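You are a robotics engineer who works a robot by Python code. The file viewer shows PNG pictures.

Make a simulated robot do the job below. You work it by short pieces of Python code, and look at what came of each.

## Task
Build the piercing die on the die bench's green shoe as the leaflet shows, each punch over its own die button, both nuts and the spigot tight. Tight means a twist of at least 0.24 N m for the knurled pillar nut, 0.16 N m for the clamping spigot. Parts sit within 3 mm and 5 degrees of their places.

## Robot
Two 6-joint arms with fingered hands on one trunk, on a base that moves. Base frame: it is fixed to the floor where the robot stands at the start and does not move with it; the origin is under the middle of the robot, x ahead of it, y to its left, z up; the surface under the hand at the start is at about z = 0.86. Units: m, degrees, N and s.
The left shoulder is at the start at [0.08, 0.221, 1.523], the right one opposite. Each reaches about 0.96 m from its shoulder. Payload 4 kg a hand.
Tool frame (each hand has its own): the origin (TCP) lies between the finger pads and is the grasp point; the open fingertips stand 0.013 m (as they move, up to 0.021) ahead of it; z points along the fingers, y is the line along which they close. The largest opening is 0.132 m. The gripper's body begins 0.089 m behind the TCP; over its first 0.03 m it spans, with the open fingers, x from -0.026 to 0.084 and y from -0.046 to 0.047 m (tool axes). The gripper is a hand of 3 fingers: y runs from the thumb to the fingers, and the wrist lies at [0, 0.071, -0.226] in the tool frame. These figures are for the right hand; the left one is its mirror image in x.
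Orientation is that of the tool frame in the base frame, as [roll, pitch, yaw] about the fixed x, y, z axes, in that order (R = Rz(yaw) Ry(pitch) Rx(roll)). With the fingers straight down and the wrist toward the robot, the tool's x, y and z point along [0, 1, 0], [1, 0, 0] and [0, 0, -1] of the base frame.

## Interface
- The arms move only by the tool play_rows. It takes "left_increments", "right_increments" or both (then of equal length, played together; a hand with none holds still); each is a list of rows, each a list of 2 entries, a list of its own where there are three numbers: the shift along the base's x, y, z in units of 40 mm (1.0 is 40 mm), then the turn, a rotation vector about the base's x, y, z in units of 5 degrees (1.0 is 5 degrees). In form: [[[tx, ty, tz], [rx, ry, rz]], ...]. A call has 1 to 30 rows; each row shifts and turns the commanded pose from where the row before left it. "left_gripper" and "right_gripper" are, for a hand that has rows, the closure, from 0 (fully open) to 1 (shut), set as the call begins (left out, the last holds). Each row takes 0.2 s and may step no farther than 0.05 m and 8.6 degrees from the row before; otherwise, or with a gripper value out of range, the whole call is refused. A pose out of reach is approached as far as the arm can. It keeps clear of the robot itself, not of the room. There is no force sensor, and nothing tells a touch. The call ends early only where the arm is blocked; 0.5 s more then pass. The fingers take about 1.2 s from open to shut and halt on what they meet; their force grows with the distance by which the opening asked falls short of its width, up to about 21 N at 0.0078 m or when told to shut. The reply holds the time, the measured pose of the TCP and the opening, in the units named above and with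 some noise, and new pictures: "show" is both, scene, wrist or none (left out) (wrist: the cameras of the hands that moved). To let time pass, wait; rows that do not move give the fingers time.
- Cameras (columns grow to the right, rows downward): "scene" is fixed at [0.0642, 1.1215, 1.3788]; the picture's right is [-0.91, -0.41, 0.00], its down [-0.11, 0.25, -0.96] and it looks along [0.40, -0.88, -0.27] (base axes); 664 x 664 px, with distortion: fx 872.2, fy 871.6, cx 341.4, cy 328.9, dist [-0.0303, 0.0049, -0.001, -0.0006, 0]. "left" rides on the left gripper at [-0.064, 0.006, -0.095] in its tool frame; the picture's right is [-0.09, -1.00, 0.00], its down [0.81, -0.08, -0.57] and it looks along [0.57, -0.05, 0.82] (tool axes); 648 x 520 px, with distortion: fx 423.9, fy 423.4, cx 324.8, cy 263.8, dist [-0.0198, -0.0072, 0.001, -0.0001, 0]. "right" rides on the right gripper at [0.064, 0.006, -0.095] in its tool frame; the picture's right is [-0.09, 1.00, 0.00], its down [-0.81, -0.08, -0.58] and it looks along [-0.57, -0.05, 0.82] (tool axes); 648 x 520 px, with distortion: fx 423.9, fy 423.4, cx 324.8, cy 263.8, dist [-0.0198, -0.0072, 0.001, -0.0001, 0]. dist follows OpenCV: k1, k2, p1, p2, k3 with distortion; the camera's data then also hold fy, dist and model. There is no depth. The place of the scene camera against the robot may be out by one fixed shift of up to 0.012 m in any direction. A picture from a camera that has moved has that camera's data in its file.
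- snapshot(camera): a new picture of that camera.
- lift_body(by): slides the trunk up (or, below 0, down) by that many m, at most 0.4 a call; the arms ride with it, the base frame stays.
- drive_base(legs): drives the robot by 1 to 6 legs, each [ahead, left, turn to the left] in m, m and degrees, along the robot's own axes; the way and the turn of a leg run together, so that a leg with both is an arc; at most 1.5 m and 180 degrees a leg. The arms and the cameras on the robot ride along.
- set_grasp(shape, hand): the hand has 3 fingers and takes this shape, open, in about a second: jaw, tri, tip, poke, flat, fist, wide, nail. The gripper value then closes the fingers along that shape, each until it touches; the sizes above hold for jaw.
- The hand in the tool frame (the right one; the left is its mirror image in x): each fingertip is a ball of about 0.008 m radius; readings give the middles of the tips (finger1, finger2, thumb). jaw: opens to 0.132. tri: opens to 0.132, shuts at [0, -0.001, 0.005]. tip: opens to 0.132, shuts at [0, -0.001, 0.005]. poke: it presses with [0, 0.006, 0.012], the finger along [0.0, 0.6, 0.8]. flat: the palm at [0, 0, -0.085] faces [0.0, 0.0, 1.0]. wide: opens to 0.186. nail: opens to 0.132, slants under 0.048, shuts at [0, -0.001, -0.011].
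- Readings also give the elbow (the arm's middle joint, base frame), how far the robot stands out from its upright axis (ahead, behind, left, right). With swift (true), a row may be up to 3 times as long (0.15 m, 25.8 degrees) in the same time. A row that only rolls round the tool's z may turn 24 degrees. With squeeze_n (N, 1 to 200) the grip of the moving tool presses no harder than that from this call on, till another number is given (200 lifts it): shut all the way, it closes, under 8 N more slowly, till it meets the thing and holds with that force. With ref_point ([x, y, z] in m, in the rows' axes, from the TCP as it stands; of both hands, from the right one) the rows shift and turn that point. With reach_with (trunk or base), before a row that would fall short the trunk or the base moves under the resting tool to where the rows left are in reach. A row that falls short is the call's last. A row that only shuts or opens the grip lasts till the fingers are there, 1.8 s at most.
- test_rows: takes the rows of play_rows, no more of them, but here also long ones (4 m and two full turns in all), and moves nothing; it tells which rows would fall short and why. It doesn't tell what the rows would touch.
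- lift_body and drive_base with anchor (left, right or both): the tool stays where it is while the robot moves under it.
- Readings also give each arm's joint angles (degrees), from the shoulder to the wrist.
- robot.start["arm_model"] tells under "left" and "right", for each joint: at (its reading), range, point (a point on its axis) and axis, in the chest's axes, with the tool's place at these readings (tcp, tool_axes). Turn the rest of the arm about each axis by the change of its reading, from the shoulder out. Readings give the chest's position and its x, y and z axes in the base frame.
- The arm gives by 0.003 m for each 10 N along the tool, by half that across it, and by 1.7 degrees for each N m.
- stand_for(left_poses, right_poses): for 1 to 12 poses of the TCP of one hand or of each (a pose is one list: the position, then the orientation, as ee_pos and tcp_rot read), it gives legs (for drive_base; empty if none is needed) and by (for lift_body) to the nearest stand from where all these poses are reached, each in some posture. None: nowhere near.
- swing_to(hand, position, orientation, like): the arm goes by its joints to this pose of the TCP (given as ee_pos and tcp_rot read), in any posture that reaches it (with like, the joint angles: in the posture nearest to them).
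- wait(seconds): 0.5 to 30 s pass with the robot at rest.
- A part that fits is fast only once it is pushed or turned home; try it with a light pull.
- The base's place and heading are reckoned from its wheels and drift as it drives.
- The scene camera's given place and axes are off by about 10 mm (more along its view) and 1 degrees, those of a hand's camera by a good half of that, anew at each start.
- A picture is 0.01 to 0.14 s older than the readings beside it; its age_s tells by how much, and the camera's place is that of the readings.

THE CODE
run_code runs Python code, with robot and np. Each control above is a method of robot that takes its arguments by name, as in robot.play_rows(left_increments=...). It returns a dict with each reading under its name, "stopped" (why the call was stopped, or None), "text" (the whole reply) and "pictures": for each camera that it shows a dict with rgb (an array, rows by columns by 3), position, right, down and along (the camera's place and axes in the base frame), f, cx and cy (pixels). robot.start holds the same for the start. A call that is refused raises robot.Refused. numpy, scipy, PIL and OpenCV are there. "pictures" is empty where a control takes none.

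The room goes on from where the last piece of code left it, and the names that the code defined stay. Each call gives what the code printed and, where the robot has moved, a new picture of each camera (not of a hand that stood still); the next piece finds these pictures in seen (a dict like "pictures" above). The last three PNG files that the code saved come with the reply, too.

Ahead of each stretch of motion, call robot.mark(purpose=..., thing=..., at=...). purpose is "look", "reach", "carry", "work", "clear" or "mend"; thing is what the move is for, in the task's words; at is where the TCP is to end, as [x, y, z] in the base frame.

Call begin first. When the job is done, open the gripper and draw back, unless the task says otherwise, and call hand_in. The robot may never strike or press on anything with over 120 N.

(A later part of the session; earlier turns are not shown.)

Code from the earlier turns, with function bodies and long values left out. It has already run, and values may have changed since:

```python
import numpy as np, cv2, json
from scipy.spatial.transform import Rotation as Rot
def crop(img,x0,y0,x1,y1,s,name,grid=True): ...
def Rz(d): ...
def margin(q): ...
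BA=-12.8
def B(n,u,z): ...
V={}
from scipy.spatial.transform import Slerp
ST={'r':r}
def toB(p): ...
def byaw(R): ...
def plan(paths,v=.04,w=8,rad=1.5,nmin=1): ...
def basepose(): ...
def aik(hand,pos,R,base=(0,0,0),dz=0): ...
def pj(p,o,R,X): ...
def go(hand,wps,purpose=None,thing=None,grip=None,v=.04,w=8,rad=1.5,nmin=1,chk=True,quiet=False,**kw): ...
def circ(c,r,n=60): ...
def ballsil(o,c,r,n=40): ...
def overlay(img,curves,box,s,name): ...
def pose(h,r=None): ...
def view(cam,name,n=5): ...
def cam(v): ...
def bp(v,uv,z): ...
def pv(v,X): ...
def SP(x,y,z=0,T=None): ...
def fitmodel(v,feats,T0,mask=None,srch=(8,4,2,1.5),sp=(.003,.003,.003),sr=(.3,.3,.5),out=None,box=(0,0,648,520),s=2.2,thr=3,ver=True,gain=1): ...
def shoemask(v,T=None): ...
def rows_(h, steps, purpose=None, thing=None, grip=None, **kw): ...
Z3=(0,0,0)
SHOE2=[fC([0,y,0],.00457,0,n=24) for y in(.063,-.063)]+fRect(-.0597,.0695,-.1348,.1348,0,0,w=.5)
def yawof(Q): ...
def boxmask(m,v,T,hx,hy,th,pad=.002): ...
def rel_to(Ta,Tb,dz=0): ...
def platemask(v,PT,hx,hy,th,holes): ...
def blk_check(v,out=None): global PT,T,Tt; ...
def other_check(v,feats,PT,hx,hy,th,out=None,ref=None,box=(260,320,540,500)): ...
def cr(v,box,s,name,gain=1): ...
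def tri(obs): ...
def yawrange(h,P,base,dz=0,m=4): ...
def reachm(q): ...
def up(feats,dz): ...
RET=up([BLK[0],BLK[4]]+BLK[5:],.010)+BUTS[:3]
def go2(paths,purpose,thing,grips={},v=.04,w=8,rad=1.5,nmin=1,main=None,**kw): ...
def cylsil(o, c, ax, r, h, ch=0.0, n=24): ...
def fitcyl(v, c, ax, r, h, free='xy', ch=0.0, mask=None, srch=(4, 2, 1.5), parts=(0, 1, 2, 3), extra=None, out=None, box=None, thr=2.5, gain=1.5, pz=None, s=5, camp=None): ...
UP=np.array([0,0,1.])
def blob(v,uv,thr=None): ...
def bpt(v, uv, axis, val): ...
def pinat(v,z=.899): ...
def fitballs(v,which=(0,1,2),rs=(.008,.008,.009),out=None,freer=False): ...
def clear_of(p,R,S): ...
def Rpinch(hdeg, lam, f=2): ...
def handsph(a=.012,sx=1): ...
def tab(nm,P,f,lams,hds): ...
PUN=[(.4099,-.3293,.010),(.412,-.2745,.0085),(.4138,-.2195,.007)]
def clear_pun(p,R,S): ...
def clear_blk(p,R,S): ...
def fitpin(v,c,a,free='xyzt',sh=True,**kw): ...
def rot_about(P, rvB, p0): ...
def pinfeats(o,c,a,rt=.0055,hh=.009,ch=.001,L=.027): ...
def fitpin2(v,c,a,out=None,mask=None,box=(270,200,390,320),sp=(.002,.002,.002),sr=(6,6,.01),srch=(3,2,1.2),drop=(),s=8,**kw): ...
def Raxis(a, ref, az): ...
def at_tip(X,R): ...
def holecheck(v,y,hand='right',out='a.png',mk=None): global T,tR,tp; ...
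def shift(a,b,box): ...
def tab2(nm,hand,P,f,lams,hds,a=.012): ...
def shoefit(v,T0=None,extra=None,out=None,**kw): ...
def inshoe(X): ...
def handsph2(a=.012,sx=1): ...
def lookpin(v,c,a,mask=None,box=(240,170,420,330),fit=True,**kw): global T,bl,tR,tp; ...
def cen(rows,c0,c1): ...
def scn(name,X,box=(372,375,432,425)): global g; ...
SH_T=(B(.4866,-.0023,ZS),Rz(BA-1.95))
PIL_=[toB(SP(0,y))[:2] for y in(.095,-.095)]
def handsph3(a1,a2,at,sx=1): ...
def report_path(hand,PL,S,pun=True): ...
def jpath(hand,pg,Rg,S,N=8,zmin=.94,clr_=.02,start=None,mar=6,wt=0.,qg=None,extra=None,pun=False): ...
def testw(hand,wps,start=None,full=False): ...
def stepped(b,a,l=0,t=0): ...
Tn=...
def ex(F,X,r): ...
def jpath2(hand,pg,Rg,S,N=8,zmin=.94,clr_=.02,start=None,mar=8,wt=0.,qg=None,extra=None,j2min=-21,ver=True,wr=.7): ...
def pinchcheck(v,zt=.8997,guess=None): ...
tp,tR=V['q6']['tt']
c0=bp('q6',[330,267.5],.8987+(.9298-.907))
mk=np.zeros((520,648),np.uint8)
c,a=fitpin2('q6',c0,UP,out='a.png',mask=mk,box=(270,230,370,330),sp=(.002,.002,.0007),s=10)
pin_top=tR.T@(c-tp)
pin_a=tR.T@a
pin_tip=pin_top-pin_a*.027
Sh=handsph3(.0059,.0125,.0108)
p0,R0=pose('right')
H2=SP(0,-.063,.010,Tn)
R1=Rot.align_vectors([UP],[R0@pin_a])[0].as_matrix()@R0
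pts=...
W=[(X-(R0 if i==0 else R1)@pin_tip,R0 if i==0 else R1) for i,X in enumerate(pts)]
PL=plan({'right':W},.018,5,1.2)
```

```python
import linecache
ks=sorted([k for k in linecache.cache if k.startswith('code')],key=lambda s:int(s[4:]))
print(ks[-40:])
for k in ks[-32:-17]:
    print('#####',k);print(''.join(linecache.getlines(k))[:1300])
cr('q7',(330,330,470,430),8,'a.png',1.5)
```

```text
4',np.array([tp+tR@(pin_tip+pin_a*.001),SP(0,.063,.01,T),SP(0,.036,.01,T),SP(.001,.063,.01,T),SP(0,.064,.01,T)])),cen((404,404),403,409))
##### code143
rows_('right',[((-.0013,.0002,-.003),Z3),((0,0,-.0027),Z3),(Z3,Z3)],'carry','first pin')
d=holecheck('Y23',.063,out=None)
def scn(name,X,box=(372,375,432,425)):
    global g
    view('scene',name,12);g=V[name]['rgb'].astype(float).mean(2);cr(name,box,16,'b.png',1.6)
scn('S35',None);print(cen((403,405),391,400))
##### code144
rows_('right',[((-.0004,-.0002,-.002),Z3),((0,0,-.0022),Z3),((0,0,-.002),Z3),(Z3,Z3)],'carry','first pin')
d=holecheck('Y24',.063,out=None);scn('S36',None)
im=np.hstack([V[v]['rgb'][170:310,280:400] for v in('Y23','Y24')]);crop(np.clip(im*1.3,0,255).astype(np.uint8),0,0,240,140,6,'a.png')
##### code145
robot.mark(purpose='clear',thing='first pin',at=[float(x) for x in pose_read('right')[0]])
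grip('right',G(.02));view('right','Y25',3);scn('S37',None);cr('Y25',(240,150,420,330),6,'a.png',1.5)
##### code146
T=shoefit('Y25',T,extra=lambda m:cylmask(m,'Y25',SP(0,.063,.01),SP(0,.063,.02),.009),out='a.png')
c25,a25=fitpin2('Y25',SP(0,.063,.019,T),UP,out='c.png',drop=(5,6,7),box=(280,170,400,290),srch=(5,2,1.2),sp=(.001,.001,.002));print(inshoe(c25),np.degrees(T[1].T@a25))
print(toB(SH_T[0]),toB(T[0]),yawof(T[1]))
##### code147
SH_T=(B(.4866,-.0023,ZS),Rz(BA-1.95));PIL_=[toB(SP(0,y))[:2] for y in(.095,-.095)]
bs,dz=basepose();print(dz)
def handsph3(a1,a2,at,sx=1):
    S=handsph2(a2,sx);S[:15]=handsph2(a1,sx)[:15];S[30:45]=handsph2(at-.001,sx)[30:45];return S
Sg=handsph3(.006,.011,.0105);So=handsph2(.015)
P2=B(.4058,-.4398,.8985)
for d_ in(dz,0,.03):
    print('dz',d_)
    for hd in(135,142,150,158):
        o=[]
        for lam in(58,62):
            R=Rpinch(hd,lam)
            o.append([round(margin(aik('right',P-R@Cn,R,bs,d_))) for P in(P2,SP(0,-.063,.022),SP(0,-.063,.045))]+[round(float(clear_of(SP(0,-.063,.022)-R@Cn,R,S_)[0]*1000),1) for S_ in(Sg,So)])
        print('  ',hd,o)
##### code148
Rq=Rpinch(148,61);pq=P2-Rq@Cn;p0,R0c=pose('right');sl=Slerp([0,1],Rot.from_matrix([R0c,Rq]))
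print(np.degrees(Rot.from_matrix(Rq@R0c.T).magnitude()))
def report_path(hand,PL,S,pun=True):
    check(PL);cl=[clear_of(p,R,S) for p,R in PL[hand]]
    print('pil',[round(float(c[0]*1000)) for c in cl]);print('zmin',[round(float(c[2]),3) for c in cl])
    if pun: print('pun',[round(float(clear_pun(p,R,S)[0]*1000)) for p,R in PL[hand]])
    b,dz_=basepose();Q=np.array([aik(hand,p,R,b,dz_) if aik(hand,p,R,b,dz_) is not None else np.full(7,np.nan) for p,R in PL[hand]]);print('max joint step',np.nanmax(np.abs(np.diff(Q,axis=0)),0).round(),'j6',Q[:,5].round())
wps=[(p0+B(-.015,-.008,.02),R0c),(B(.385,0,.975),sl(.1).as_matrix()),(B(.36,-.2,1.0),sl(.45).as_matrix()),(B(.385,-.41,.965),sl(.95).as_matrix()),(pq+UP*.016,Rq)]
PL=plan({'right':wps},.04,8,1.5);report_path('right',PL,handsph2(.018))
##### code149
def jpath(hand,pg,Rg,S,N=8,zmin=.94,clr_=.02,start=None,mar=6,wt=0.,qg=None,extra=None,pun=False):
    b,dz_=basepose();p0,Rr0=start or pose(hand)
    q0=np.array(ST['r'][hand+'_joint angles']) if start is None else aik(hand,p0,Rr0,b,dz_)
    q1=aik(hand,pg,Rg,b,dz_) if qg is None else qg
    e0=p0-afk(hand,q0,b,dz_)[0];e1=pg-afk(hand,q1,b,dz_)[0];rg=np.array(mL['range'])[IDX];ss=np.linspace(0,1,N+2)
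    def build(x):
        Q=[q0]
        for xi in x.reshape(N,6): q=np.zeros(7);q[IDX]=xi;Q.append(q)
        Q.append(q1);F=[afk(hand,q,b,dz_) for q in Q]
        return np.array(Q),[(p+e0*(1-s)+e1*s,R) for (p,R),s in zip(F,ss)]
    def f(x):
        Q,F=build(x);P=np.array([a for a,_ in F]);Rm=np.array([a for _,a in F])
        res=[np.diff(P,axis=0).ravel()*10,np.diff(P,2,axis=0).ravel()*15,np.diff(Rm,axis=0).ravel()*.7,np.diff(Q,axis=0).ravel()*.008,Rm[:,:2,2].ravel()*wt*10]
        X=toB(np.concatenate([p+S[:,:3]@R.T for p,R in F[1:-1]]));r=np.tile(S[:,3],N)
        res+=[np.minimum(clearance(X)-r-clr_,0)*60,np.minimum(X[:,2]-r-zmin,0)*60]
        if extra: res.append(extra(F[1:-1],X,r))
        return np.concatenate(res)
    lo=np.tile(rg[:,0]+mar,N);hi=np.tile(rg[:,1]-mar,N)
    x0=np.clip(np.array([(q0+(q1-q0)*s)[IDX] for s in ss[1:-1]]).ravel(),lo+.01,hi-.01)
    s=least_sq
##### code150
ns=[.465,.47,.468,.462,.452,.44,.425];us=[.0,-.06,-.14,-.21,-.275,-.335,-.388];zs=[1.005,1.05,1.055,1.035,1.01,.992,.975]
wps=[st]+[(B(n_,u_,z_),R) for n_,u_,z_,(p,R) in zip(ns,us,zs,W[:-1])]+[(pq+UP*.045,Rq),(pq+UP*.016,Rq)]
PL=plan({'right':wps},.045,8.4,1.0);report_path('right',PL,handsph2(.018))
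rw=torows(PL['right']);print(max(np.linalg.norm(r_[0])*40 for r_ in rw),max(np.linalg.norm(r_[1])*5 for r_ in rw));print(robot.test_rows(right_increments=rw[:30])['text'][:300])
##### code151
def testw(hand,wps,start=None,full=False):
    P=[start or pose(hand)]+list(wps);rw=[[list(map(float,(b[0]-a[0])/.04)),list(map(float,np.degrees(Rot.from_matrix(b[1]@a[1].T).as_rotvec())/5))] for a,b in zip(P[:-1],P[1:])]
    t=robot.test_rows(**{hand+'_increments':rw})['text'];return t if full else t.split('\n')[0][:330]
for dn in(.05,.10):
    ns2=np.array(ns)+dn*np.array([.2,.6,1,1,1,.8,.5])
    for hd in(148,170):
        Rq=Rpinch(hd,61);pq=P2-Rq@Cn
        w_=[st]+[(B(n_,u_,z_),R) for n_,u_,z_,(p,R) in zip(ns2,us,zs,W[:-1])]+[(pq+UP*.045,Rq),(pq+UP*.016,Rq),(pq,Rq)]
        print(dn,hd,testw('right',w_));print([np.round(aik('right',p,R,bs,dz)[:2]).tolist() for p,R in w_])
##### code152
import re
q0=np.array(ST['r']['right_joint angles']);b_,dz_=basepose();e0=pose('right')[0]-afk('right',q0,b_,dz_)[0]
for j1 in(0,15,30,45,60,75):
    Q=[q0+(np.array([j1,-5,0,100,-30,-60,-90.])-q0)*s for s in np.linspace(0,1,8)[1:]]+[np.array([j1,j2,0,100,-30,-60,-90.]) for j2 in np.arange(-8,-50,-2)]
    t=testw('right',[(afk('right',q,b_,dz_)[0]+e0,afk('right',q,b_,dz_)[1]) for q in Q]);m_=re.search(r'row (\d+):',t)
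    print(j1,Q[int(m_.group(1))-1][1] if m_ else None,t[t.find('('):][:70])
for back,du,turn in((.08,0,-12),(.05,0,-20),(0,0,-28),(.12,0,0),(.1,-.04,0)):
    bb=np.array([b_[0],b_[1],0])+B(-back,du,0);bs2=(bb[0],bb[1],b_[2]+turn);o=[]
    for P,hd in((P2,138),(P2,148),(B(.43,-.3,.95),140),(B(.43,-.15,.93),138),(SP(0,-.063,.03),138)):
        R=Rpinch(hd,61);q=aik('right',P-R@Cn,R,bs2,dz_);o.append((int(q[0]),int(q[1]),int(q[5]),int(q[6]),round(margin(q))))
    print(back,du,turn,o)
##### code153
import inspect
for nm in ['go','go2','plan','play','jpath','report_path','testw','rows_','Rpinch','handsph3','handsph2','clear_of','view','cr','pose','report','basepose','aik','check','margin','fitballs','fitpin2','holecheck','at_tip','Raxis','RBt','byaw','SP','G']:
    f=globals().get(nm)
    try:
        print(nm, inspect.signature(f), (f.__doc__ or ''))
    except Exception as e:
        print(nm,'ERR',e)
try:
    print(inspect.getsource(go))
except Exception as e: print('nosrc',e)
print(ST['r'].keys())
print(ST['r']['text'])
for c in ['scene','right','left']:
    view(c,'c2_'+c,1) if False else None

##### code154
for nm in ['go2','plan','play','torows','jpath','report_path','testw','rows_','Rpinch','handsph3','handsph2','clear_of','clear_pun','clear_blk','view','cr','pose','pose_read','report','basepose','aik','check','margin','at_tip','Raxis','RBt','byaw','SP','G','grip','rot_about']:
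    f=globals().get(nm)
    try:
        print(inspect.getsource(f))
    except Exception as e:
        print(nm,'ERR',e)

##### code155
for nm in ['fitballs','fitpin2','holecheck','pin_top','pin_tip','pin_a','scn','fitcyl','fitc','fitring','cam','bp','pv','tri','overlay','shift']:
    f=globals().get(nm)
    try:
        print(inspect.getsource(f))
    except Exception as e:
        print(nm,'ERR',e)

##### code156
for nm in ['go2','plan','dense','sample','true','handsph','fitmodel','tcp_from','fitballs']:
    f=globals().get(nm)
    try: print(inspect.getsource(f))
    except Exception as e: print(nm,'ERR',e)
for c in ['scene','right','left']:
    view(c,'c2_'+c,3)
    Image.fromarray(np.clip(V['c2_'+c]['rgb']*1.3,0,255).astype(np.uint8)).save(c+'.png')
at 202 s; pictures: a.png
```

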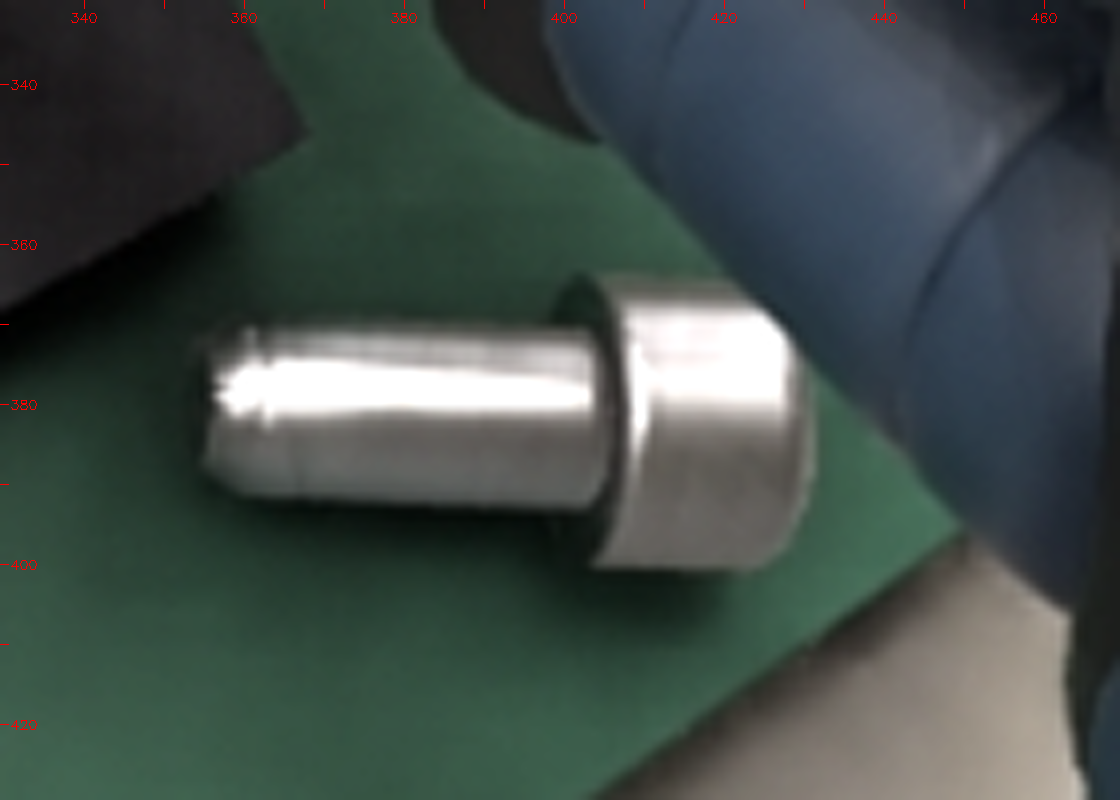

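```python
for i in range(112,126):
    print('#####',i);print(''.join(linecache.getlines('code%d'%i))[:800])
for k in V:
    if k[0] in 'XY' and 'tt' in V[k]:
        p,R=V[k]['tt'];print(k,np.round(toB(p),3),round(byaw(R)),np.round(Rz(-BA)@R[:,2],2),np.round(V[k]['tips'][:,1]*1000,1))
```

```text
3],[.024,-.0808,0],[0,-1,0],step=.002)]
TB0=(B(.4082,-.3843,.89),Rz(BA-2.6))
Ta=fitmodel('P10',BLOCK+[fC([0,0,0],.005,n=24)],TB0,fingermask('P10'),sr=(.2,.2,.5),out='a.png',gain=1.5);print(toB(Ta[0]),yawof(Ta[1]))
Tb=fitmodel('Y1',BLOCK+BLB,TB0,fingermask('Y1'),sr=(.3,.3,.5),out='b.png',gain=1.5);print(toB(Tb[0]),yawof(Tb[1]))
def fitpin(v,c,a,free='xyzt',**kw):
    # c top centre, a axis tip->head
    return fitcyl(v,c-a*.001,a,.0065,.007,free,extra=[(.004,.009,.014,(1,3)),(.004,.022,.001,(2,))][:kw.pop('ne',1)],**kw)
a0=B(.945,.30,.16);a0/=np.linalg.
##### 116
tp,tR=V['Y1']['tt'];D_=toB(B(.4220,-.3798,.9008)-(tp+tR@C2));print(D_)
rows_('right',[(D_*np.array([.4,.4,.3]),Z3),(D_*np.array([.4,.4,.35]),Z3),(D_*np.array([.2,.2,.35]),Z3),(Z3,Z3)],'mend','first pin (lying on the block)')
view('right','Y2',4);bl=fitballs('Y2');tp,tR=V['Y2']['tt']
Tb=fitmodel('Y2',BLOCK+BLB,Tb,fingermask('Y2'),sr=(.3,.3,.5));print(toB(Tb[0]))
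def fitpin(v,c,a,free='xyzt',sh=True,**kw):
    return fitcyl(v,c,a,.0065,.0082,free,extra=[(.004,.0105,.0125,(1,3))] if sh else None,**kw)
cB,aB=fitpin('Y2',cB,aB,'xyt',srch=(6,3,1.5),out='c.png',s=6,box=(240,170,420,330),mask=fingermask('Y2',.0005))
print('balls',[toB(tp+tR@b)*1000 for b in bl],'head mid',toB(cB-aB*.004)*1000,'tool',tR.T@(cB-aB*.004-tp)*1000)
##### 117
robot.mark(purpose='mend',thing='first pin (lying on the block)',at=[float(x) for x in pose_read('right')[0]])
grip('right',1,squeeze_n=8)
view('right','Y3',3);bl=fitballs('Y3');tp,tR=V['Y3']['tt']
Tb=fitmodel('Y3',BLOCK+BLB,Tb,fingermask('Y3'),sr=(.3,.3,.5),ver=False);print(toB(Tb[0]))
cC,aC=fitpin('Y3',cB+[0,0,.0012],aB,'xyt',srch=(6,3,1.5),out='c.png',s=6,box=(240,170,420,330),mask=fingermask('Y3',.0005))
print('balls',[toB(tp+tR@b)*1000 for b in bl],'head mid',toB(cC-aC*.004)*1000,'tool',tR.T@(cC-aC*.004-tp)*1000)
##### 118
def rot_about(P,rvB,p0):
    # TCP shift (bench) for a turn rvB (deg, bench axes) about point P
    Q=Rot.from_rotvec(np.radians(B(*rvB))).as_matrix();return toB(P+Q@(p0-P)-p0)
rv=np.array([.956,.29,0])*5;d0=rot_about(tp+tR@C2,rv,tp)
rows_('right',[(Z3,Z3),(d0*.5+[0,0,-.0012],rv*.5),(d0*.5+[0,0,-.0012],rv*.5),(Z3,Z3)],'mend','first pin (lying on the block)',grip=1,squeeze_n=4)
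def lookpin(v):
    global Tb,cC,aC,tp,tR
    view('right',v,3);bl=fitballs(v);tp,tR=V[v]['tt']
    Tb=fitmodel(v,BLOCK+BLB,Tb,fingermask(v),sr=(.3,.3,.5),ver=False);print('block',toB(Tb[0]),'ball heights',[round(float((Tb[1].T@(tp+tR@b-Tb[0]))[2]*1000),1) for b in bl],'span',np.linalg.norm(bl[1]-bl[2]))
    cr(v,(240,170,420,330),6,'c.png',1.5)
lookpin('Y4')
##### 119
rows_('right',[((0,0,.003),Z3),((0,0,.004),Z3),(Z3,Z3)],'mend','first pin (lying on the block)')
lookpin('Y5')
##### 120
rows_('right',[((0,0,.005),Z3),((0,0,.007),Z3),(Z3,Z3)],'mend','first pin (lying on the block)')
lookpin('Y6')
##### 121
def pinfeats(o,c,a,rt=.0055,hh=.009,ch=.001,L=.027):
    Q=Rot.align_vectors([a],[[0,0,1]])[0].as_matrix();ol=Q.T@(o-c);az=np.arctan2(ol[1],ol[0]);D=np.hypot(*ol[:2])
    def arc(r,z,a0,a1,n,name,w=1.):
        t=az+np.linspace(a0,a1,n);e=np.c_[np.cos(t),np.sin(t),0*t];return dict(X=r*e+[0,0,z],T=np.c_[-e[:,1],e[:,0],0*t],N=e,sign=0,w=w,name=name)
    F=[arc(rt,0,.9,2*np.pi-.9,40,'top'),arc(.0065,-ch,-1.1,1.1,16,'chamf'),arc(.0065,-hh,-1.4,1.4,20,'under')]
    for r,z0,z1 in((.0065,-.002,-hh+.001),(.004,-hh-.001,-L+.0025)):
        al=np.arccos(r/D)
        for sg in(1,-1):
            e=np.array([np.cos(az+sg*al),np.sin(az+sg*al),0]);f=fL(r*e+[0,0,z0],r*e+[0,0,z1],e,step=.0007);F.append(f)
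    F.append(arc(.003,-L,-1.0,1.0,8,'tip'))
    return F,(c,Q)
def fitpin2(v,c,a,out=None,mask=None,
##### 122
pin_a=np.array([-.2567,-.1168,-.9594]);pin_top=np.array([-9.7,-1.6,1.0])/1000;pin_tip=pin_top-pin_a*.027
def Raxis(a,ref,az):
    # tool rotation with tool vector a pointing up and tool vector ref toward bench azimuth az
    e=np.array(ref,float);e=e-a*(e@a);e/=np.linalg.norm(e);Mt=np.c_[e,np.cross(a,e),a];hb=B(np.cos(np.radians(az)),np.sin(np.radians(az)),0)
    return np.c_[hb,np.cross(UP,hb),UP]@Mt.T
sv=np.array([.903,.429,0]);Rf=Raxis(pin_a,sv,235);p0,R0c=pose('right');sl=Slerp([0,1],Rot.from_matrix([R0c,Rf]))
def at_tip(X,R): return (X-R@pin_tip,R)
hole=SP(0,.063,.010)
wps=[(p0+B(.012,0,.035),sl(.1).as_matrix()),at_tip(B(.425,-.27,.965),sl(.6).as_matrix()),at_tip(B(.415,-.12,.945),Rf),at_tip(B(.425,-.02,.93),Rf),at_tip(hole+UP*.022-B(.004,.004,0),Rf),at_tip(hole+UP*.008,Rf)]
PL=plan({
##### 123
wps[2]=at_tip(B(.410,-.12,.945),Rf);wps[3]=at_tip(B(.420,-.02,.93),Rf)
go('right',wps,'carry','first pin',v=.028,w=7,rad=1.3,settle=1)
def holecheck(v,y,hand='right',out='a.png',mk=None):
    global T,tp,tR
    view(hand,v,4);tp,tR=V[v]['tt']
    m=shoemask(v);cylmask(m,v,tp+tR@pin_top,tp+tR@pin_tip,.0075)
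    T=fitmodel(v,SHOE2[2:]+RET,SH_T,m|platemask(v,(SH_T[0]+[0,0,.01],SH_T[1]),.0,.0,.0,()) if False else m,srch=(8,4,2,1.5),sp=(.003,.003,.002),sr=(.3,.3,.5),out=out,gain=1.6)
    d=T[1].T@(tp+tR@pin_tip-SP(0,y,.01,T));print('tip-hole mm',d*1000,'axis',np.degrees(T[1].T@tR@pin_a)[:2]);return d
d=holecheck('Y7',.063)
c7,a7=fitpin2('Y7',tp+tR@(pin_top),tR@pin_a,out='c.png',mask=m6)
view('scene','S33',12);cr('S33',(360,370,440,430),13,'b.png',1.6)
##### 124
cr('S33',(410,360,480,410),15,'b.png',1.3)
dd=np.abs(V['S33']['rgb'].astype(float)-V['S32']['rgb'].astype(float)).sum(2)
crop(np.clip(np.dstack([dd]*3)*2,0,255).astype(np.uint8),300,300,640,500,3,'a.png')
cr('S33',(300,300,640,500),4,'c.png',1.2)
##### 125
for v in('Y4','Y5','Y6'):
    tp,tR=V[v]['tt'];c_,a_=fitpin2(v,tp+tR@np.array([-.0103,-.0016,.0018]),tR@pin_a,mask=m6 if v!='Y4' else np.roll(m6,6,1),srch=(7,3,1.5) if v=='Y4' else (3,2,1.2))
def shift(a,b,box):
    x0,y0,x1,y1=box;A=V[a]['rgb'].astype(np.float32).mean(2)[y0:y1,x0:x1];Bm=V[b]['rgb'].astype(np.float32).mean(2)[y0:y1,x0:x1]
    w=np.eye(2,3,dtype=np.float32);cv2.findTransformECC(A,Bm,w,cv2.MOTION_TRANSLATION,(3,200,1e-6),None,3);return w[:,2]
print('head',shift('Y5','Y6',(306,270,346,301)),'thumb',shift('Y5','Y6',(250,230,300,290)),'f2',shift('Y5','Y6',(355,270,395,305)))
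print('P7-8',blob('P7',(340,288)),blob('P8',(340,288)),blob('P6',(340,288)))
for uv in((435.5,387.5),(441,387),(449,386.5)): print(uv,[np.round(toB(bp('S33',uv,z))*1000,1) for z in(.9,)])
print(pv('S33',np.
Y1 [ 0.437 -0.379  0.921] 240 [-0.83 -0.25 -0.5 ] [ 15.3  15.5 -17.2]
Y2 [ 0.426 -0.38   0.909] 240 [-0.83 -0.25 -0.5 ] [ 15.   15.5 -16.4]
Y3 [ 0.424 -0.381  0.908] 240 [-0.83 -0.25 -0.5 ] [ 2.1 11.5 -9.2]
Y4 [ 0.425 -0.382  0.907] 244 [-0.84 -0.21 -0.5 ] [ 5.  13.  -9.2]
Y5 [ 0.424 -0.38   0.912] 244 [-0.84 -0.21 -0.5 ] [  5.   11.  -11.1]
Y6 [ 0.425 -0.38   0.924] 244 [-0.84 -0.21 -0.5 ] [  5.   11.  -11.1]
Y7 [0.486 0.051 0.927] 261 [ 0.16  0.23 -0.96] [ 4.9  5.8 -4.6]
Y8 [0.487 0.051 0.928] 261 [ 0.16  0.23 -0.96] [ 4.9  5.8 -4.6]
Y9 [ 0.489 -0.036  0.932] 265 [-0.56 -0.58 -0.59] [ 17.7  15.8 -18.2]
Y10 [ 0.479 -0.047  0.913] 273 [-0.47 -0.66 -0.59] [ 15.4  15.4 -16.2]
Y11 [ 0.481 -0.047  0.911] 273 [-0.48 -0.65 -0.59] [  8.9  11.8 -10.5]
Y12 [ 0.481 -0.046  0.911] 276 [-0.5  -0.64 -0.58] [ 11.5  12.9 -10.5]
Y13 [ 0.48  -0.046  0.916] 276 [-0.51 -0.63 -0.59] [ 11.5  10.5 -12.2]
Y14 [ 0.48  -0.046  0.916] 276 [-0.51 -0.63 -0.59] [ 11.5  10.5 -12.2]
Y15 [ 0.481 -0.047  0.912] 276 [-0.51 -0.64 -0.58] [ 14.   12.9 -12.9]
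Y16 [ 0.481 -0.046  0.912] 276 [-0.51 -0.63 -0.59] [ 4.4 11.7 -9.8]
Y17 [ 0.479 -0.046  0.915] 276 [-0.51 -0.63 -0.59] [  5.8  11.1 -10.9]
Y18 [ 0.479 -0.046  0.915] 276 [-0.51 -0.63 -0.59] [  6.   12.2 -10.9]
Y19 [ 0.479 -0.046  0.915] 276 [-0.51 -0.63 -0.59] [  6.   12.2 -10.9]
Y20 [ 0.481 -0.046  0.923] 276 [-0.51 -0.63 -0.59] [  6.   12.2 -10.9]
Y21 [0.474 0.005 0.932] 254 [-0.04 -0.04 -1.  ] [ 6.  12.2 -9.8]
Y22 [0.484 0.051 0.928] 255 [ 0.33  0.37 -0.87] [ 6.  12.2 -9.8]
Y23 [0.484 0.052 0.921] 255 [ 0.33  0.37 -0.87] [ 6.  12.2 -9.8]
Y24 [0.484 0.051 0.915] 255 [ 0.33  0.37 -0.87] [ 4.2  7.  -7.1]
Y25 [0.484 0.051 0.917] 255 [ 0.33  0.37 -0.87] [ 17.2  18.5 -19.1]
at 202 s; pictures: none, as the robot has not moved
```

```python
T=fitmodel('q7',SHOE2+RET,Tn,shoemask('q7',Tn),srch=(8,4,2,1.5),sp=(.003,.003,.002),sr=(.3,.3,.5),out='b.png',gain=1.6);print(toB(T[0]),yawof(T[1]))
zs=T[0][2]
c0=bp('q7',(426,383),zs+.0068);t0=bp('q7',(359,380.5),zs+.0038);a0=(c0-t0)/np.linalg.norm(c0-t0);print(toB(c0),toB(t0),np.linalg.norm(c0-t0))
mk=np.zeros((520,648),np.uint8);cv2.fillPoly(mk,[np.array([[400,340],[418,362],[432,378],[470,420],[500,340]])],1)
cL,aL=fitpin2('q7',c0,a0,out='a.png',mask=mk,box=(335,340,455,420),sp=(.002,.002,.002),s=9)
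print('top',inshoe(cL),'mid',inshoe(cL-aL*.005),'tip',inshoe(cL-aL*.027),'heading',np.degrees(np.arctan2(*toB(aL)[1::-1]))%360)
```

```text
q7 shift mm [ 0.4136 -1.6509  0.0039] rot deg [-0.1553  0.1341  0.2387]
    [('l[-60.   0.   0.]', 13, 13, -0.56), ('l[70.  0.  0.]', 23, 29, -0.16), ('l[   5. -135.    0.]', 6, 6, -0.02), ('l[-28.   0.   0.]', 12, 12, 0.09), ('l[28.  0.  0.]', 20, 20, 0.12)]
[ 0.4859 -0.0028  0.8837] -1.935136316406286
[ 0.4328 -0.0918  0.8905] [ 0.4468 -0.07    0.8875] 0.026082196178837325
q7 shift mm [0.0305 0.128  0.051 ] rot deg [-0.5815  0.2296 -0.    ]
    [('top', 10, 30, -0.39), ('chamf', 6, 11, -0.06), ('under', 19, 20, 0.15), ('l[-5.  4. -5.]', 8, 8, 0.16), ('l[ 5. -4. -5.]', 7, 8, 0.07), ('l[ -3.   2. -17.]', 20, 20, -0.02), ('l[  3.  -2. -17.]', 1, 20, 0.73), ('tip', 6, 8, 0.07)]
q7 top B [433.3256 -90.6717 891.8013] axis B [-0.5446 -0.8249  0.1513] | tool top [-64.0376  29.7004   7.9624] axis [-0.2724  0.9585  0.0841] tip [-56.6834   3.8207   5.6908]
top [-49.5643 -89.6211   7.7089] mid [-46.9818 -85.4038   6.9706] tip [-35.6189 -66.8476   3.7222] heading 236.56977710131935
at 202 s; pictures: b.png, a.png
```

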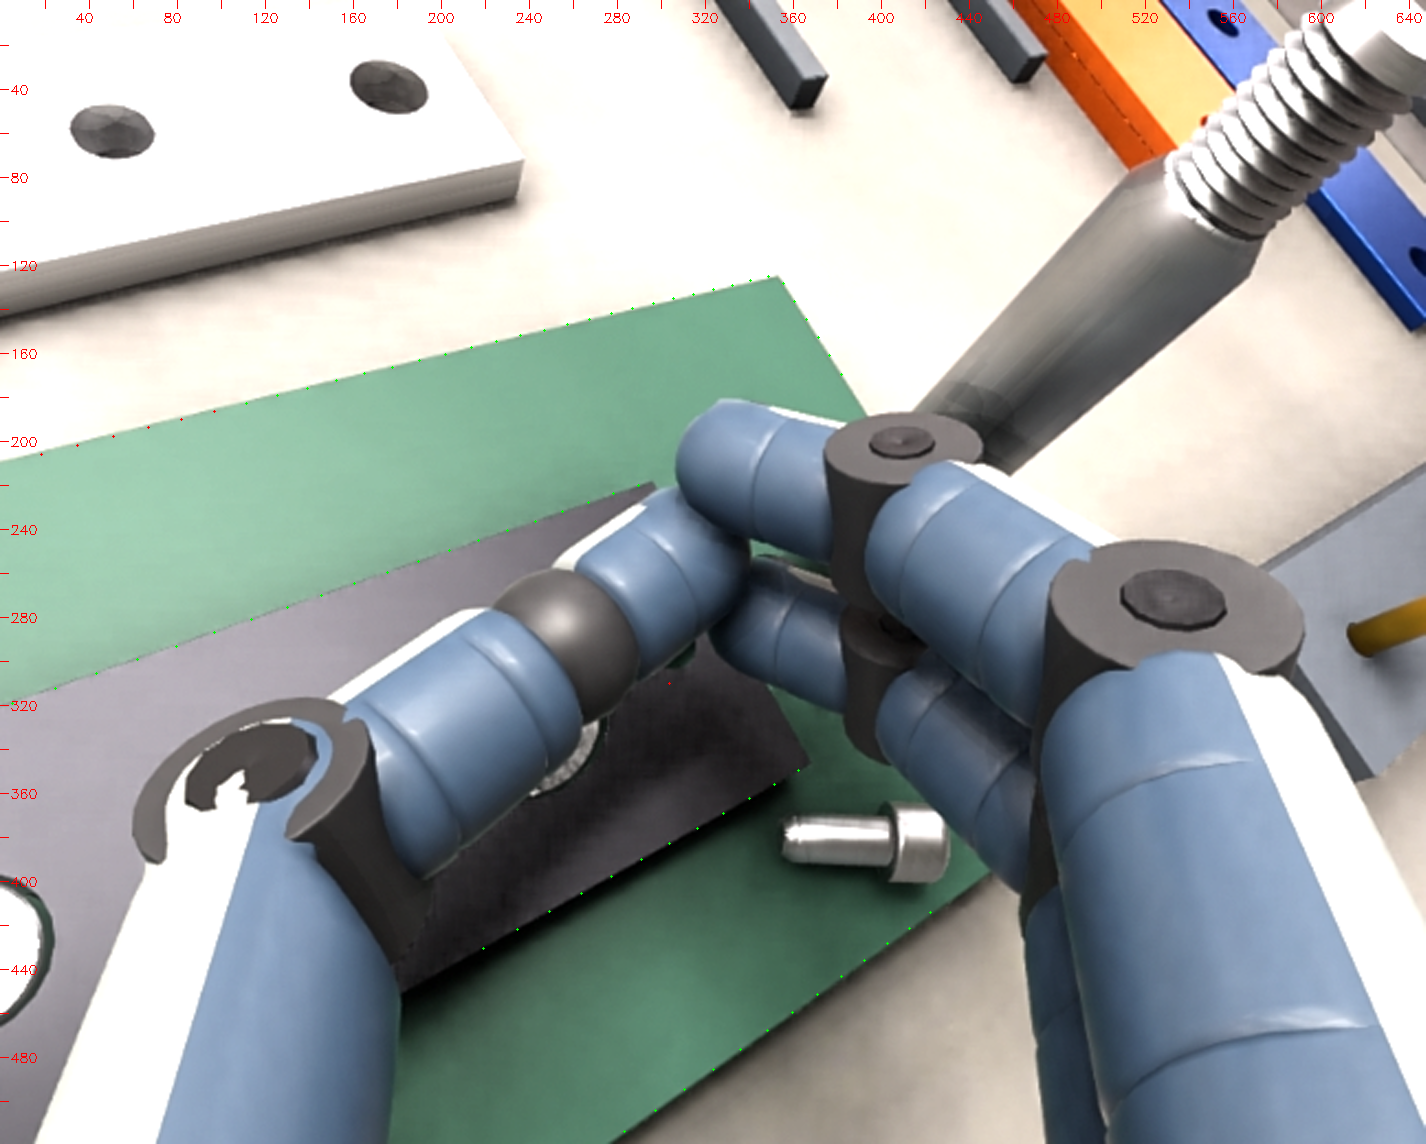

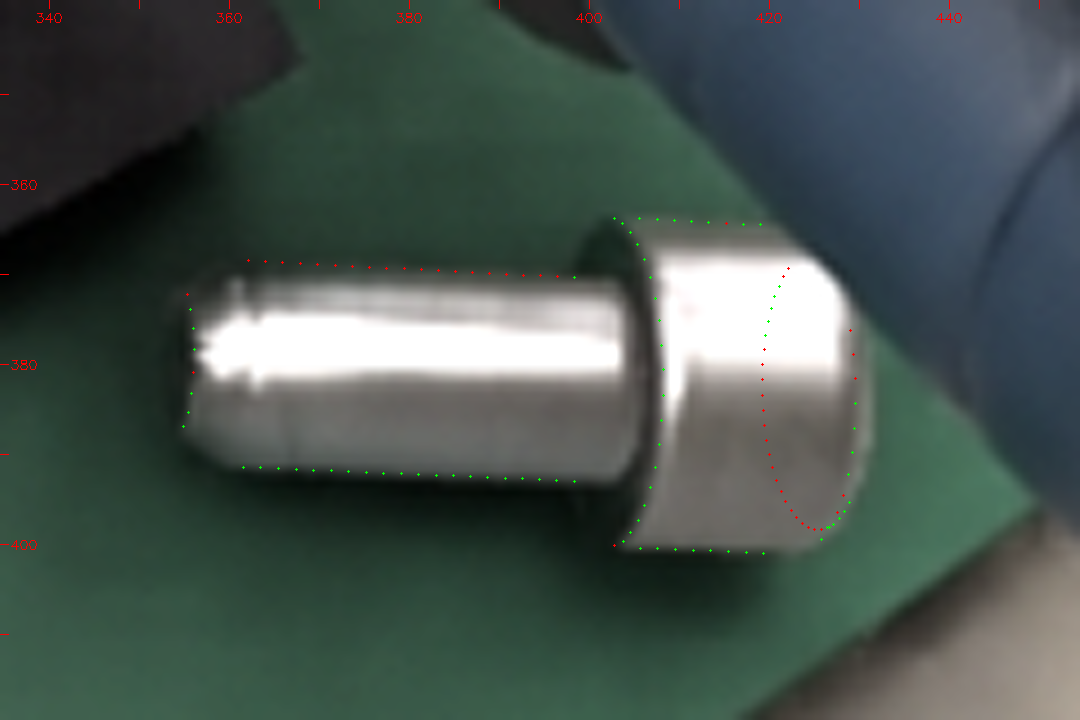

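```python
b1,dz1=basepose();bF=stepped(b1,.12,-.03)
midL=cL-aL*.0048;hdL=236.6;H2=SP(0,-.063,.010,T)
def cfg(hand,f,lam):
    # f: sign choice in Rpinch (2: finger at -x ; 1: finger at +x)
    R=Rpinch(hdL,lam,f);C=np.array([-.0062 if f==2 else .0062,0,.006]);a=R.T@aL
    return R,C,a
for hand,f in(('right',2),('right',1),('left',1),('left',2)):
    sx=1 if hand=='right' else -1;S_=handsph2(.015,sx)
    for bs_,nm in((b1,'back'),(bF,'fwd')):
        for lam in(54,):
            R,C,a=cfg(hand,f,lam);p=midL+[0,0,.002]-R@C;q=aik(hand,p,R,bs_,dz1)
            print(hand,f,nm,lam,'pick',None if q is None else np.round(q),round(margin(q)),'pil %.0f pun %.0f'%(clear_of(p,R,S_)[0]*1000,clear_pun(p,R,S_)[0]*1000),clear_blk(p,R,S_))
            o=[]
            for az in range(0,360,20):
                Rf=Raxis(a,[0,0,-1],az);p=H2+[0,0,.020]-Rf@C;q=aik(hand,p,Rf,bs_,dz1);cl=clear_of(p,Rf,handsph2(.012,sx))[0]
                if q is not None and cl>0: o.append((az,int(margin(q)),int(q[5]),int(q[6]),int(cl*1000),int(np.degrees(Rot.from_matrix(Rf@R.T).magnitude()))))
            print('     (az,margin,j6,j7,clear,turn)',o)
```

```text
right 2 back 54 pick [  13.    2.    0.   86.   46. -103.   -6.] 12 pil 14 pun 40 ([(51, 52.2), (54, 54.0), (48, 54.2), (27, 56.7)], 0.8839)
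     (az,margin,j6,j7,clear,turn) [(120, -8, -123, -20, 10, 99), (140, 0, -115, -40, 4, 111)]
right 2 fwd 54 pick [  13.  -16.    0.  105.   46. -103.   -6.] 12 pil 14 pun 40 ([(51, 52.2), (54, 54.0), (48, 54.2), (27, 56.7)], 0.8839)
     (az,margin,j6,j7,clear,turn) [(20, -10, -125, 87, 3, 87), (40, -17, -132, 70, 7, 82), (60, -24, -139, 51, 11, 81), (80, -28, -143, 29, 14, 84), (100, -27, -142, 3, 15, 90), (120, -22, -137, -19, 10, 99), (140, -12, -127, -38, 4, 111)]
right 1 back 54 pick [  0. -12.   0. 101.  -7. -42. -89.] 46 pil 17 pun 17 ([(99, 32.6), (41, 33.5), (40, 34.1), (39, 34.1)], 0.8839)
     (az,margin,j6,j7,clear,turn) [(60, 17, -97, -96, 11, 81), (80, 25, -89, -114, 16, 84), (100, 38, -76, -129, 15, 90), (120, 25, -62, -146, 11, 99), (140, 3, -48, -168, 6, 111), (160, 16, -40, 155, 2, 123)]
right 1 fwd 54 pick [ -9. -30.   0. 114. -19. -39. -73.] 33 pil 17 pun 17 ([(99, 32.6), (41, 33.5), (40, 34.1), (39, 34.1)], 0.8839)
     (az,margin,j6,j7,clear,turn) [(40, -8, -123, -90, 4, 82), (60, 1, -113, -104, 11, 81), (80, 13, -101, -116, 16, 84), (100, 26, -88, -127, 15, 90), (120, 32, -73, -139, 11, 99), (140, 15, -57, -156, 6, 111), (160, -2, -42, 174, 2, 123)]
left 1 back 54 pick [-56.  27.   0.  51. -45. -53. 167.] 5 pil 17 pun 17 ([(99, 32.6), (41, 33.5), (40, 34.1), (39, 34.1)], 0.8839)
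     (az,margin,j6,j7,clear,turn) [(60, 33, -63, 121, 11, 81), (80, 26, -51, 145, 16, 84), (100, -2, -40, 174, 15, 90), (120, 27, -36, -144, 11, 99), (140, 65, -46, -106, 6, 111), (160, 52, -62, -82, 2, 123)]
left 1 fwd 54 pick [-67.  11.   0.  75. -44. -65. 170.] 2 pil 17 pun 17 ([(99, 32.6), (41, 33.5), (40, 34.1), (39, 34.1)], 0.8839)
     (az,margin,j6,j7,clear,turn) [(40, 30, -84, 121, 4, 82), (60, 34, -70, 137, 11, 81), (80, 16, -56, 155, 16, 84), (100, -4, -43, -176, 15, 90), (120, 35, -41, -136, 11, 99), (140, 47, -53, -101, 6, 111), (160, 42, -72, -80, 2, 123)]
left 2 back 54 pick None -99 pil 14 pun -6 ([(117, 4.5), (118, 7.8), (123, 10.8), (124, 11.8)], 0.8839)
     (az,margin,j6,j7,clear,turn) [(120, 24, -90, 52, 10, 99), (140, 40, -74, 69, 4, 111)]
left 2 fwd 54 pick [ -62.   36.    0.   37.  -18. -117.   58.] -2 pil 14 pun -6 ([(117, 4.5), (118, 7.8), (123, 10.8), (124, 11.8)], 0.8839)
     (az,margin,j6,j7,clear,turn) [(60, -11, -126, 8, 11, 81), (80, -6, -121, 30, 16, 84), (100, 5, -109, 48, 15, 90), (120, 20, -94, 62, 10, 99), (140, 38, -76, 77, 4, 111)]
at 202 s; pictures: none, as the robot has not moved
```

```python
for lam in(54,48):
  R,C,a=cfg('right',2,lam);pL=midL+[0,0,.002]-R@C
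  for bs_,nm in((b1,'back'),(stepped(b1,-.06),'back2'),(stepped(b1,0,.08),'left8'),(stepped(b1,0,-.08),'right8')):
    for dz_ in(dz1,.02,.055):
        o=[]
        for az in(110,125,140):
            Rf=Raxis(a,[0,0,-1],az);pf=H2+[0,0,.024]-Rf@C;sl=Slerp([0,1],Rot.from_matrix([R,Rf]))
            ms=[int(margin(aik('right',pL*(1-s)+pf*s+UP*.015*np.sin(np.pi*s),sl(s).as_matrix(),bs_,dz_))) for s in np.linspace(0,1,6)]
            o.append((az,ms,int(clear_of(pf,Rf,handsph3(.006,.012,.011))[0]*1000)))
        print(lam,nm,round(dz_,3),o)
```

```text
54 back -0.04 [(110, [11, 1, -7, -13, -14, -10], 13), (125, [11, 1, -6, -11, -11, -7], 10), (140, [11, 2, -5, -8, -5, 0], 5)]
54 back 0.02 [(110, [19, 10, 2, -3, -3, -99], 13), (125, [19, 10, 3, -1, -1, 3], 10), (140, [19, 11, 4, 1, 2, 6], 5)]
54 back 0.055 [(110, [23, 15, 8, 3, 5, -99], 13), (125, [23, 16, 9, 5, 5, -99], 10), (140, [23, 16, 10, 7, 8, 12], 5)]
54 back2 -0.04 [(110, [14, 4, -3, -6, -3, -99], 13), (125, [14, 5, -2, -5, -3, -99], 10), (140, [14, 5, 0, -2, 0, 6], 5)]
54 back2 0.02 [(110, [22, 14, 7, 5, -99, -99], 13), (125, [22, 14, 8, 5, 10, -99], 10), (140, [22, 14, 9, 7, 10, -99], 5)]
54 back2 0.055 [(110, [28, 20, 14, 14, -99, -99], 13), (125, [28, 20, 15, 13, -99, -99], 10), (140, [28, 21, 16, 15, 19, -99], 5)]
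54 left8 -0.04 [(110, [4, -2, -9, -13, -13, -10], 13), (125, [4, -2, -8, -10, -8, -4], 10), (140, [4, -1, -6, -6, -2, 4], 5)]
54 left8 0.02 [(110, [12, 6, 0, -3, -3, 2], 13), (125, [12, 6, 1, 0, 0, 3], 10), (140, [12, 7, 3, 3, 6, 11], 5)]
54 left8 0.055 [(110, [18, 12, 6, 3, 3, -99], 13), (125, [18, 12, 8, 5, 6, 10], 10), (140, [18, 13, 9, 9, 11, 15], 5)]
54 right8 -0.04 [(110, [19, 7, -4, -11, -12, -99], 13), (125, [19, 6, -3, -10, -11, -6], 10), (140, [19, 7, -3, -8, -7, -3], 5)]
54 right8 0.02 [(110, [27, 15, 5, -1, 0, -99], 13), (125, [27, 15, 5, 0, 0, -99], 10), (140, [27, 15, 6, 1, 2, 7], 5)]
54 right8 0.055 [(110, [31, 21, 11, 5, -99, -99], 13), (125, [31, 21, 11, 6, 9, -99], 10), (140, [31, 21, 12, 8, 9, -99], 5)]
48 back -0.04 [(110, [8, -1, -9, -14, -14, -7], 14), (125, [8, 0, -8, -12, -11, -7], 10), (140, [8, 0, -6, -8, -5, 0], 6)]
48 back 0.02 [(110, [16, 7, 0, -4, -2, -99], 14), (125, [16, 8, 1, -2, -1, 6], 10), (140, [16, 8, 2, 0, 2, 7], 6)]
48 back 0.055 [(110, [21, 13, 6, 2, 8, -99], 14), (125, [21, 14, 7, 4, 5, -99], 10), (140, [21, 14, 9, 6, 8, 13], 6)]
48 back2 -0.04 [(110, [11, 2, -4, -7, -1, -99], 14), (125, [11, 2, -3, -5, -3, -99], 10), (140, [11, 3, -2, -3, 0, 6], 6)]
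48 back2 0.02 [(110, [20, 12, 5, 5, -99, -99], 14), (125, [20, 12, 6, 5, -99, -99], 10), (140, [20, 12, 7, 7, 10, -99], 6)]
48 back2 0.055 [(110, [26, 18, 13, 13, -99, -99], 14), (125, [26, 18, 13, 14, -99, -99], 10), (140, [26, 19, 14, 14, 18, -99], 6)]
48 left8 -0.04 [(110, [2, -4, -11, -14, -13, -10], 14), (125, [2, -4, -9, -10, -8, -4], 10), (140, [2, -3, -7, -6, -1, 5], 6)]
48 left8 0.02 [(110, [10, 4, -1, -4, -3, -99], 14), (125, [10, 5, 0, -1, 0, 3], 10), (140, [10, 5, 2, 2, 6, 11], 6)]
48 left8 0.055 [(110, [16, 10, 5, 2, 4, -99], 14), (125, [16, 11, 6, 4, 6, 12], 10), (140, [16, 11, 8, 8, 11, 15], 6)]
48 right8 -0.04 [(110, [16, 3, -6, -12, -12, -99], 14), (125, [16, 3, -6, -11, -11, -3], 10), (140, [16, 4, -5, -9, -7, -2], 6)]
48 right8 0.02 [(110, [24, 12, 3, -1, -99, -99], 14), (125, [24, 12, 3, -1, 1, -99], 10), (140, [24, 13, 4, 0, 2, 9], 6)]
48 right8 0.055 [(110, [28, 18, 9, 5, -99, -99], 14), (125, [28, 18, 9, 5, -99, -99], 10), (140, [28, 18, 11, 7, 9, -99], 6)]
at 202 s; pictures: none, as the robot has not moved
```

```python
for v in('Y10','Y11','Y12','Y15','Y16','Y17','Y20','Y21','Y22'):
    tp,tR=V[v]['tt'];bl=fitballs(v,(1,2))
    if v<'Y2':
        Tv=fitmodel(v,SHOE2[2:]+RET,SH_T,shoemask(v),srch=(6,3,1.5),sp=(.003,.003,.002),sr=(.3,.3,.5),ver=False)
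        print(v,[np.round(Tv[1].T@(tp+tR@b-Tv[0])*1000-[0,0,10],1) for b in bl],'span',np.linalg.norm(bl[0]-bl[1]))
im=np.hstack([V[v]['rgb'][190:310,280:380] for v in('Y15','Y16','Y20','Y21','Y22')]);crop(np.clip(im*1.6,0,255).astype(np.uint8),0,0,500,120,3,'a.png')
R,C,a=cfg('right',2,55);pL=midL+[0,0,.002]-R@C
for dz_ in(.02,.03,.04,.05):
    o=[]
    for az in(125,130,135,140):
        Rf=Raxis(a,[0,0,-1],az)
        qs=[aik('right',H2+[0,0,h]-Rf@C,Rf,b1,dz_) for h in(.03,.010)]
        o.append((az,[None if q is None else (int(q[3]),int(q[5])) for q in qs],int(clear_of(H2+[0,0,.012]-Rf@C,Rf,handsph3(.006,.012,.011))[0]*1000)))
    print(dz_,o)
```

```text
ball 1 [-12.   14.5   7. ] r 8.0
ball 2 [  0.  -16.    5.6] r 9.0
Y10 [array([-21.2, -36.7,  10.8]), array([  7.3, -52.9,   9.7])] span 0.032793529659375556
ball 1 [-12.   11.8   6.5] r 8.0
ball 2 [  0.  -10.7   4.5] r 9.0
Y11 [array([-18.4, -36.3,   6.9]), array([  3.1, -49.8,   9. ])] span 0.025520837892552606
ball 1 [-12.   12.4   6.9] r 8.0
ball 2 [  0.  -10.9   4.5] r 9.0
Y12 [array([-18. , -36.8,   8. ]), array([  4.6, -50.2,   8.4])] span 0.02624077550457293
ball 1 [-12.   13.5   7.1] r 8.0
ball 2 [  0.  -12.8   4.3] r 9.0
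Y15 [array([-19.3, -37.1,   9.2]), array([  6.1, -51.1,   8.7])] span 0.02902558607385534
ball 1 [-12.   11.4   8.6] r 8.0
ball 2 [ 0. -9.  4.] r 9.0
Y16 [array([-19. , -37.4,   5.9]), array([  2.3, -48.6,   8.7])] span 0.024168108801955756
ball 1 [-12.   11.    7.3] r 8.0
ball 2 [  0.  -11.1   5.4] r 9.0
Y17 [array([-19.4, -37. ,  11.8]), array([  1.9, -50.4,  12.3])] span 0.025198945960327936
ball 1 [-12.   11.1   7.7] r 8.0
ball 2 [  0.  -10.3   5.1] r 9.0
ball 1 [-12.   11.3   7.5] r 8.0
ball 2 [  0.  -10.7   5.2] r 9.0
ball 1 [-12.   11.4   7.5] r 8.0
ball 2 [  0.  -10.6   5.2] r 9.0
0.02 [(125, [(37, -113), (25, -107)], 10), (130, [(43, -112), (35, -108)], 8), (135, [(48, -111), (41, -107)], 6), (140, [(53, -108), (47, -105)], 4)]
0.03 [(125, [(32, -110), None], 10), (130, [(39, -110), (29, -105)], 8), (135, [(45, -109), (37, -105)], 6), (140, [(50, -107), (43, -104)], 4)]
0.04 [(125, [(25, -107), None], 10), (130, [(35, -108), (20, -101)], 8), (135, [(41, -107), (32, -103)], 6), (140, [(47, -105), (39, -102)], 4)]
0.05 [(125, [None, None], 10), (130, [(29, -105), None], 8), (135, [(37, -105), (25, -99)], 6), (140, [(43, -104), (34, -100)], 4)]
at 202 s; pictures: a.png
```

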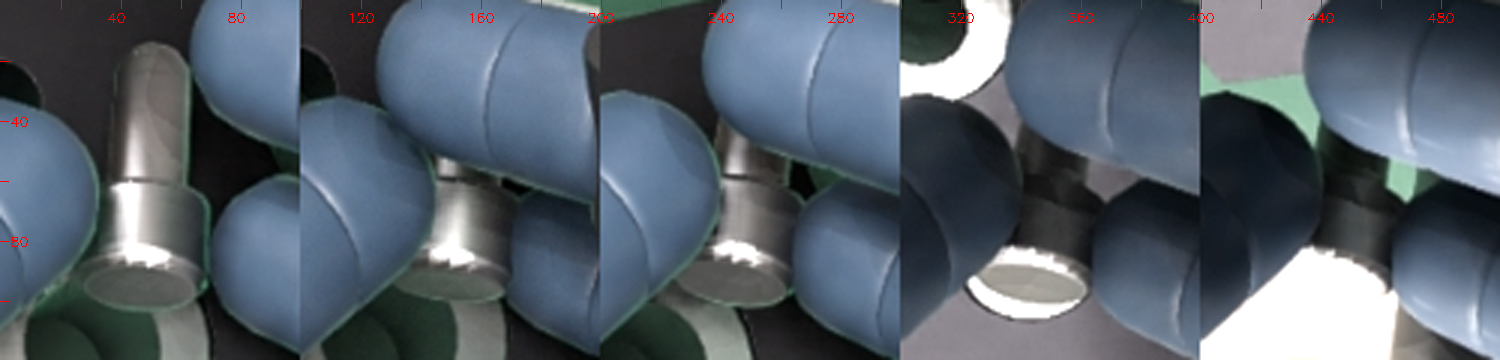

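```python
R,C,a=cfg('right',1,55);pL=midL+[0,0,.0016]-R@C
print('pin axis in tool',a,'pick',toB(pL),byaw(R),np.round(aik('right',pL,R,b1,dz1)))
v='q7';tp,tR=V[v]['tt'];o,Rc=cam(v)
def tl(X): return tp+np.atleast_2d(X)@tR.T
top=R.T@(cL-pL);cur=[]
for r_,d_,col in((.0055,0,(255,255,0)),(.0065,.001,(0,255,0)),(.0065,.009,(0,255,0)),(.004,.025,(255,0,0)),(.003,.027,(255,0,0))):
    Q=Rot.align_vectors([a],[[0,0,1]])[0].as_matrix();cur.append((pv(v,tl(top-a*d_+circ([0,0,0],r_,48)@Q.T)),col))
for bb,rr in(((.012,.012,.0053),.008),((-.012,.006,.007),.008),((0,-.011,.0053),.009)):
    cur.append((pj(V[v],o,Rc,ballsil(o,tl(bb)[0],rr,72)),(0,200,255)))
overlay(np.zeros((520,648,3),np.uint8)+40,cur,(240,160,420,320),6,'a.png')
Sp=handsph2(.015)
pre=pL-R[:,2]*.008+UP*.022
def expun(F,X,r):
    out=[]
    for n_,u_,rr in PUN: out.append(np.minimum(np.hypot(np.maximum(np.hypot(X[:,0]-n_,X[:,1]-u_)-rr,0),np.maximum(X[:,2]-.9255,0))-r-.022,0)*60)
    return np.concatenate(out)
p0,R0=pose('right');st=(p0+B(-.02,.008,.02),R0)
W=[st]+jpath2('right',pre,R,Sp,N=8,zmin=.915,start=st,extra=expun,clr_=.022)
PL=plan({'right':W},.04,8.4,1.0);report_path('right',PL,Sp);print(testw('right',W))
```

```text
pin axis in tool [ 0.4004 -0.1896 -0.8965] pick [ 0.4372 -0.0896  0.9007] 196.98036277385845 [  1. -13.   0. 101.  -6. -40. -89.]
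[ 0.462 -0.051  0.953] 5 [ 0.64 -0.61 -0.47] [-33.   3.   0.  91. -38. -57. 140.]
[ 0.456 -0.054  0.958] 36 [ 0.79 -0.52 -0.34] [-33.  -2.   0.  94. -34. -56. 117.]
[ 0.451 -0.057  0.962] 60 [ 0.9  -0.36 -0.24] [-32.  -7.   0.  98. -30. -56.  93.]
[ 0.446 -0.061  0.966] 77 [ 0.97 -0.16 -0.18] [-29. -11.   0. 102. -26. -57.  68.]
[ 0.442 -0.065  0.967] 93 [ 0.98  0.05 -0.17] [-24. -14.   0. 106. -22. -57.  41.]
[ 0.44  -0.071  0.965] 108 [ 0.94  0.26 -0.2 ] [-18. -17.   0. 108. -20. -56.  14.]
[ 0.438 -0.077  0.958] 124 [ 0.86  0.45 -0.25] [-12. -17.   0. 109. -18. -54. -12.]
[ 0.437 -0.083  0.949] 144 [ 0.74  0.58 -0.34] [ -6. -17.   0. 108. -14. -50. -39.]
[ 0.435 -0.089  0.939] 168 [ 0.6   0.67 -0.45] [ -1. -16.   0. 107. -10. -47. -65.]
[ 0.434 -0.095  0.927] 197 [ 0.45  0.68 -0.57] [  2. -14.   0. 106.  -5. -45. -91.]
right 25 margins [31, 32, 37, 46, 53, 51, 50, 48, 47, 45, 44, 42, 41, 40, 39, 39, 39, 39, 39, 39, 39, 39, 40, 40, 41, 41] end [  2. -14.   0. 106.  -5. -45. -91.]
pil [8, 14, 20, 22, 23, 24, 23, 23, 22, 22, 22, 22, 22, 22, 22, 23, 24, 25, 25, 24, 23, 23, 22, 22, 21, 21]
zmin [0.915, 0.927, 0.933, 0.932, 0.929, 0.925, 0.922, 0.92, 0.918, 0.916, 0.915, 0.915, 0.914, 0.914, 0.914, 0.914, 0.914, 0.915, 0.915, 0.915, 0.916, 0.916, 0.915, 0.914, 0.911, 0.91]
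pun [135, 139, 140, 139, 138, 137, 137, 137, 137, 138, 139, 140, 133, 120, 107, 95, 83, 72, 62, 55, 50, 45, 40, 33, 30, 29]
max joint step [ 3.  2.  0.  3.  2.  3. 11.] j6 [-53. -55. -57. -57. -56. -56. -56. -56. -56. -56. -57. -57. -57. -57. -56. -56. -54. -53. -52. -50. -49. -48. -46. -45. -45. -45.]
every row is in reach
at 202 s; pictures: scene, a.png
```

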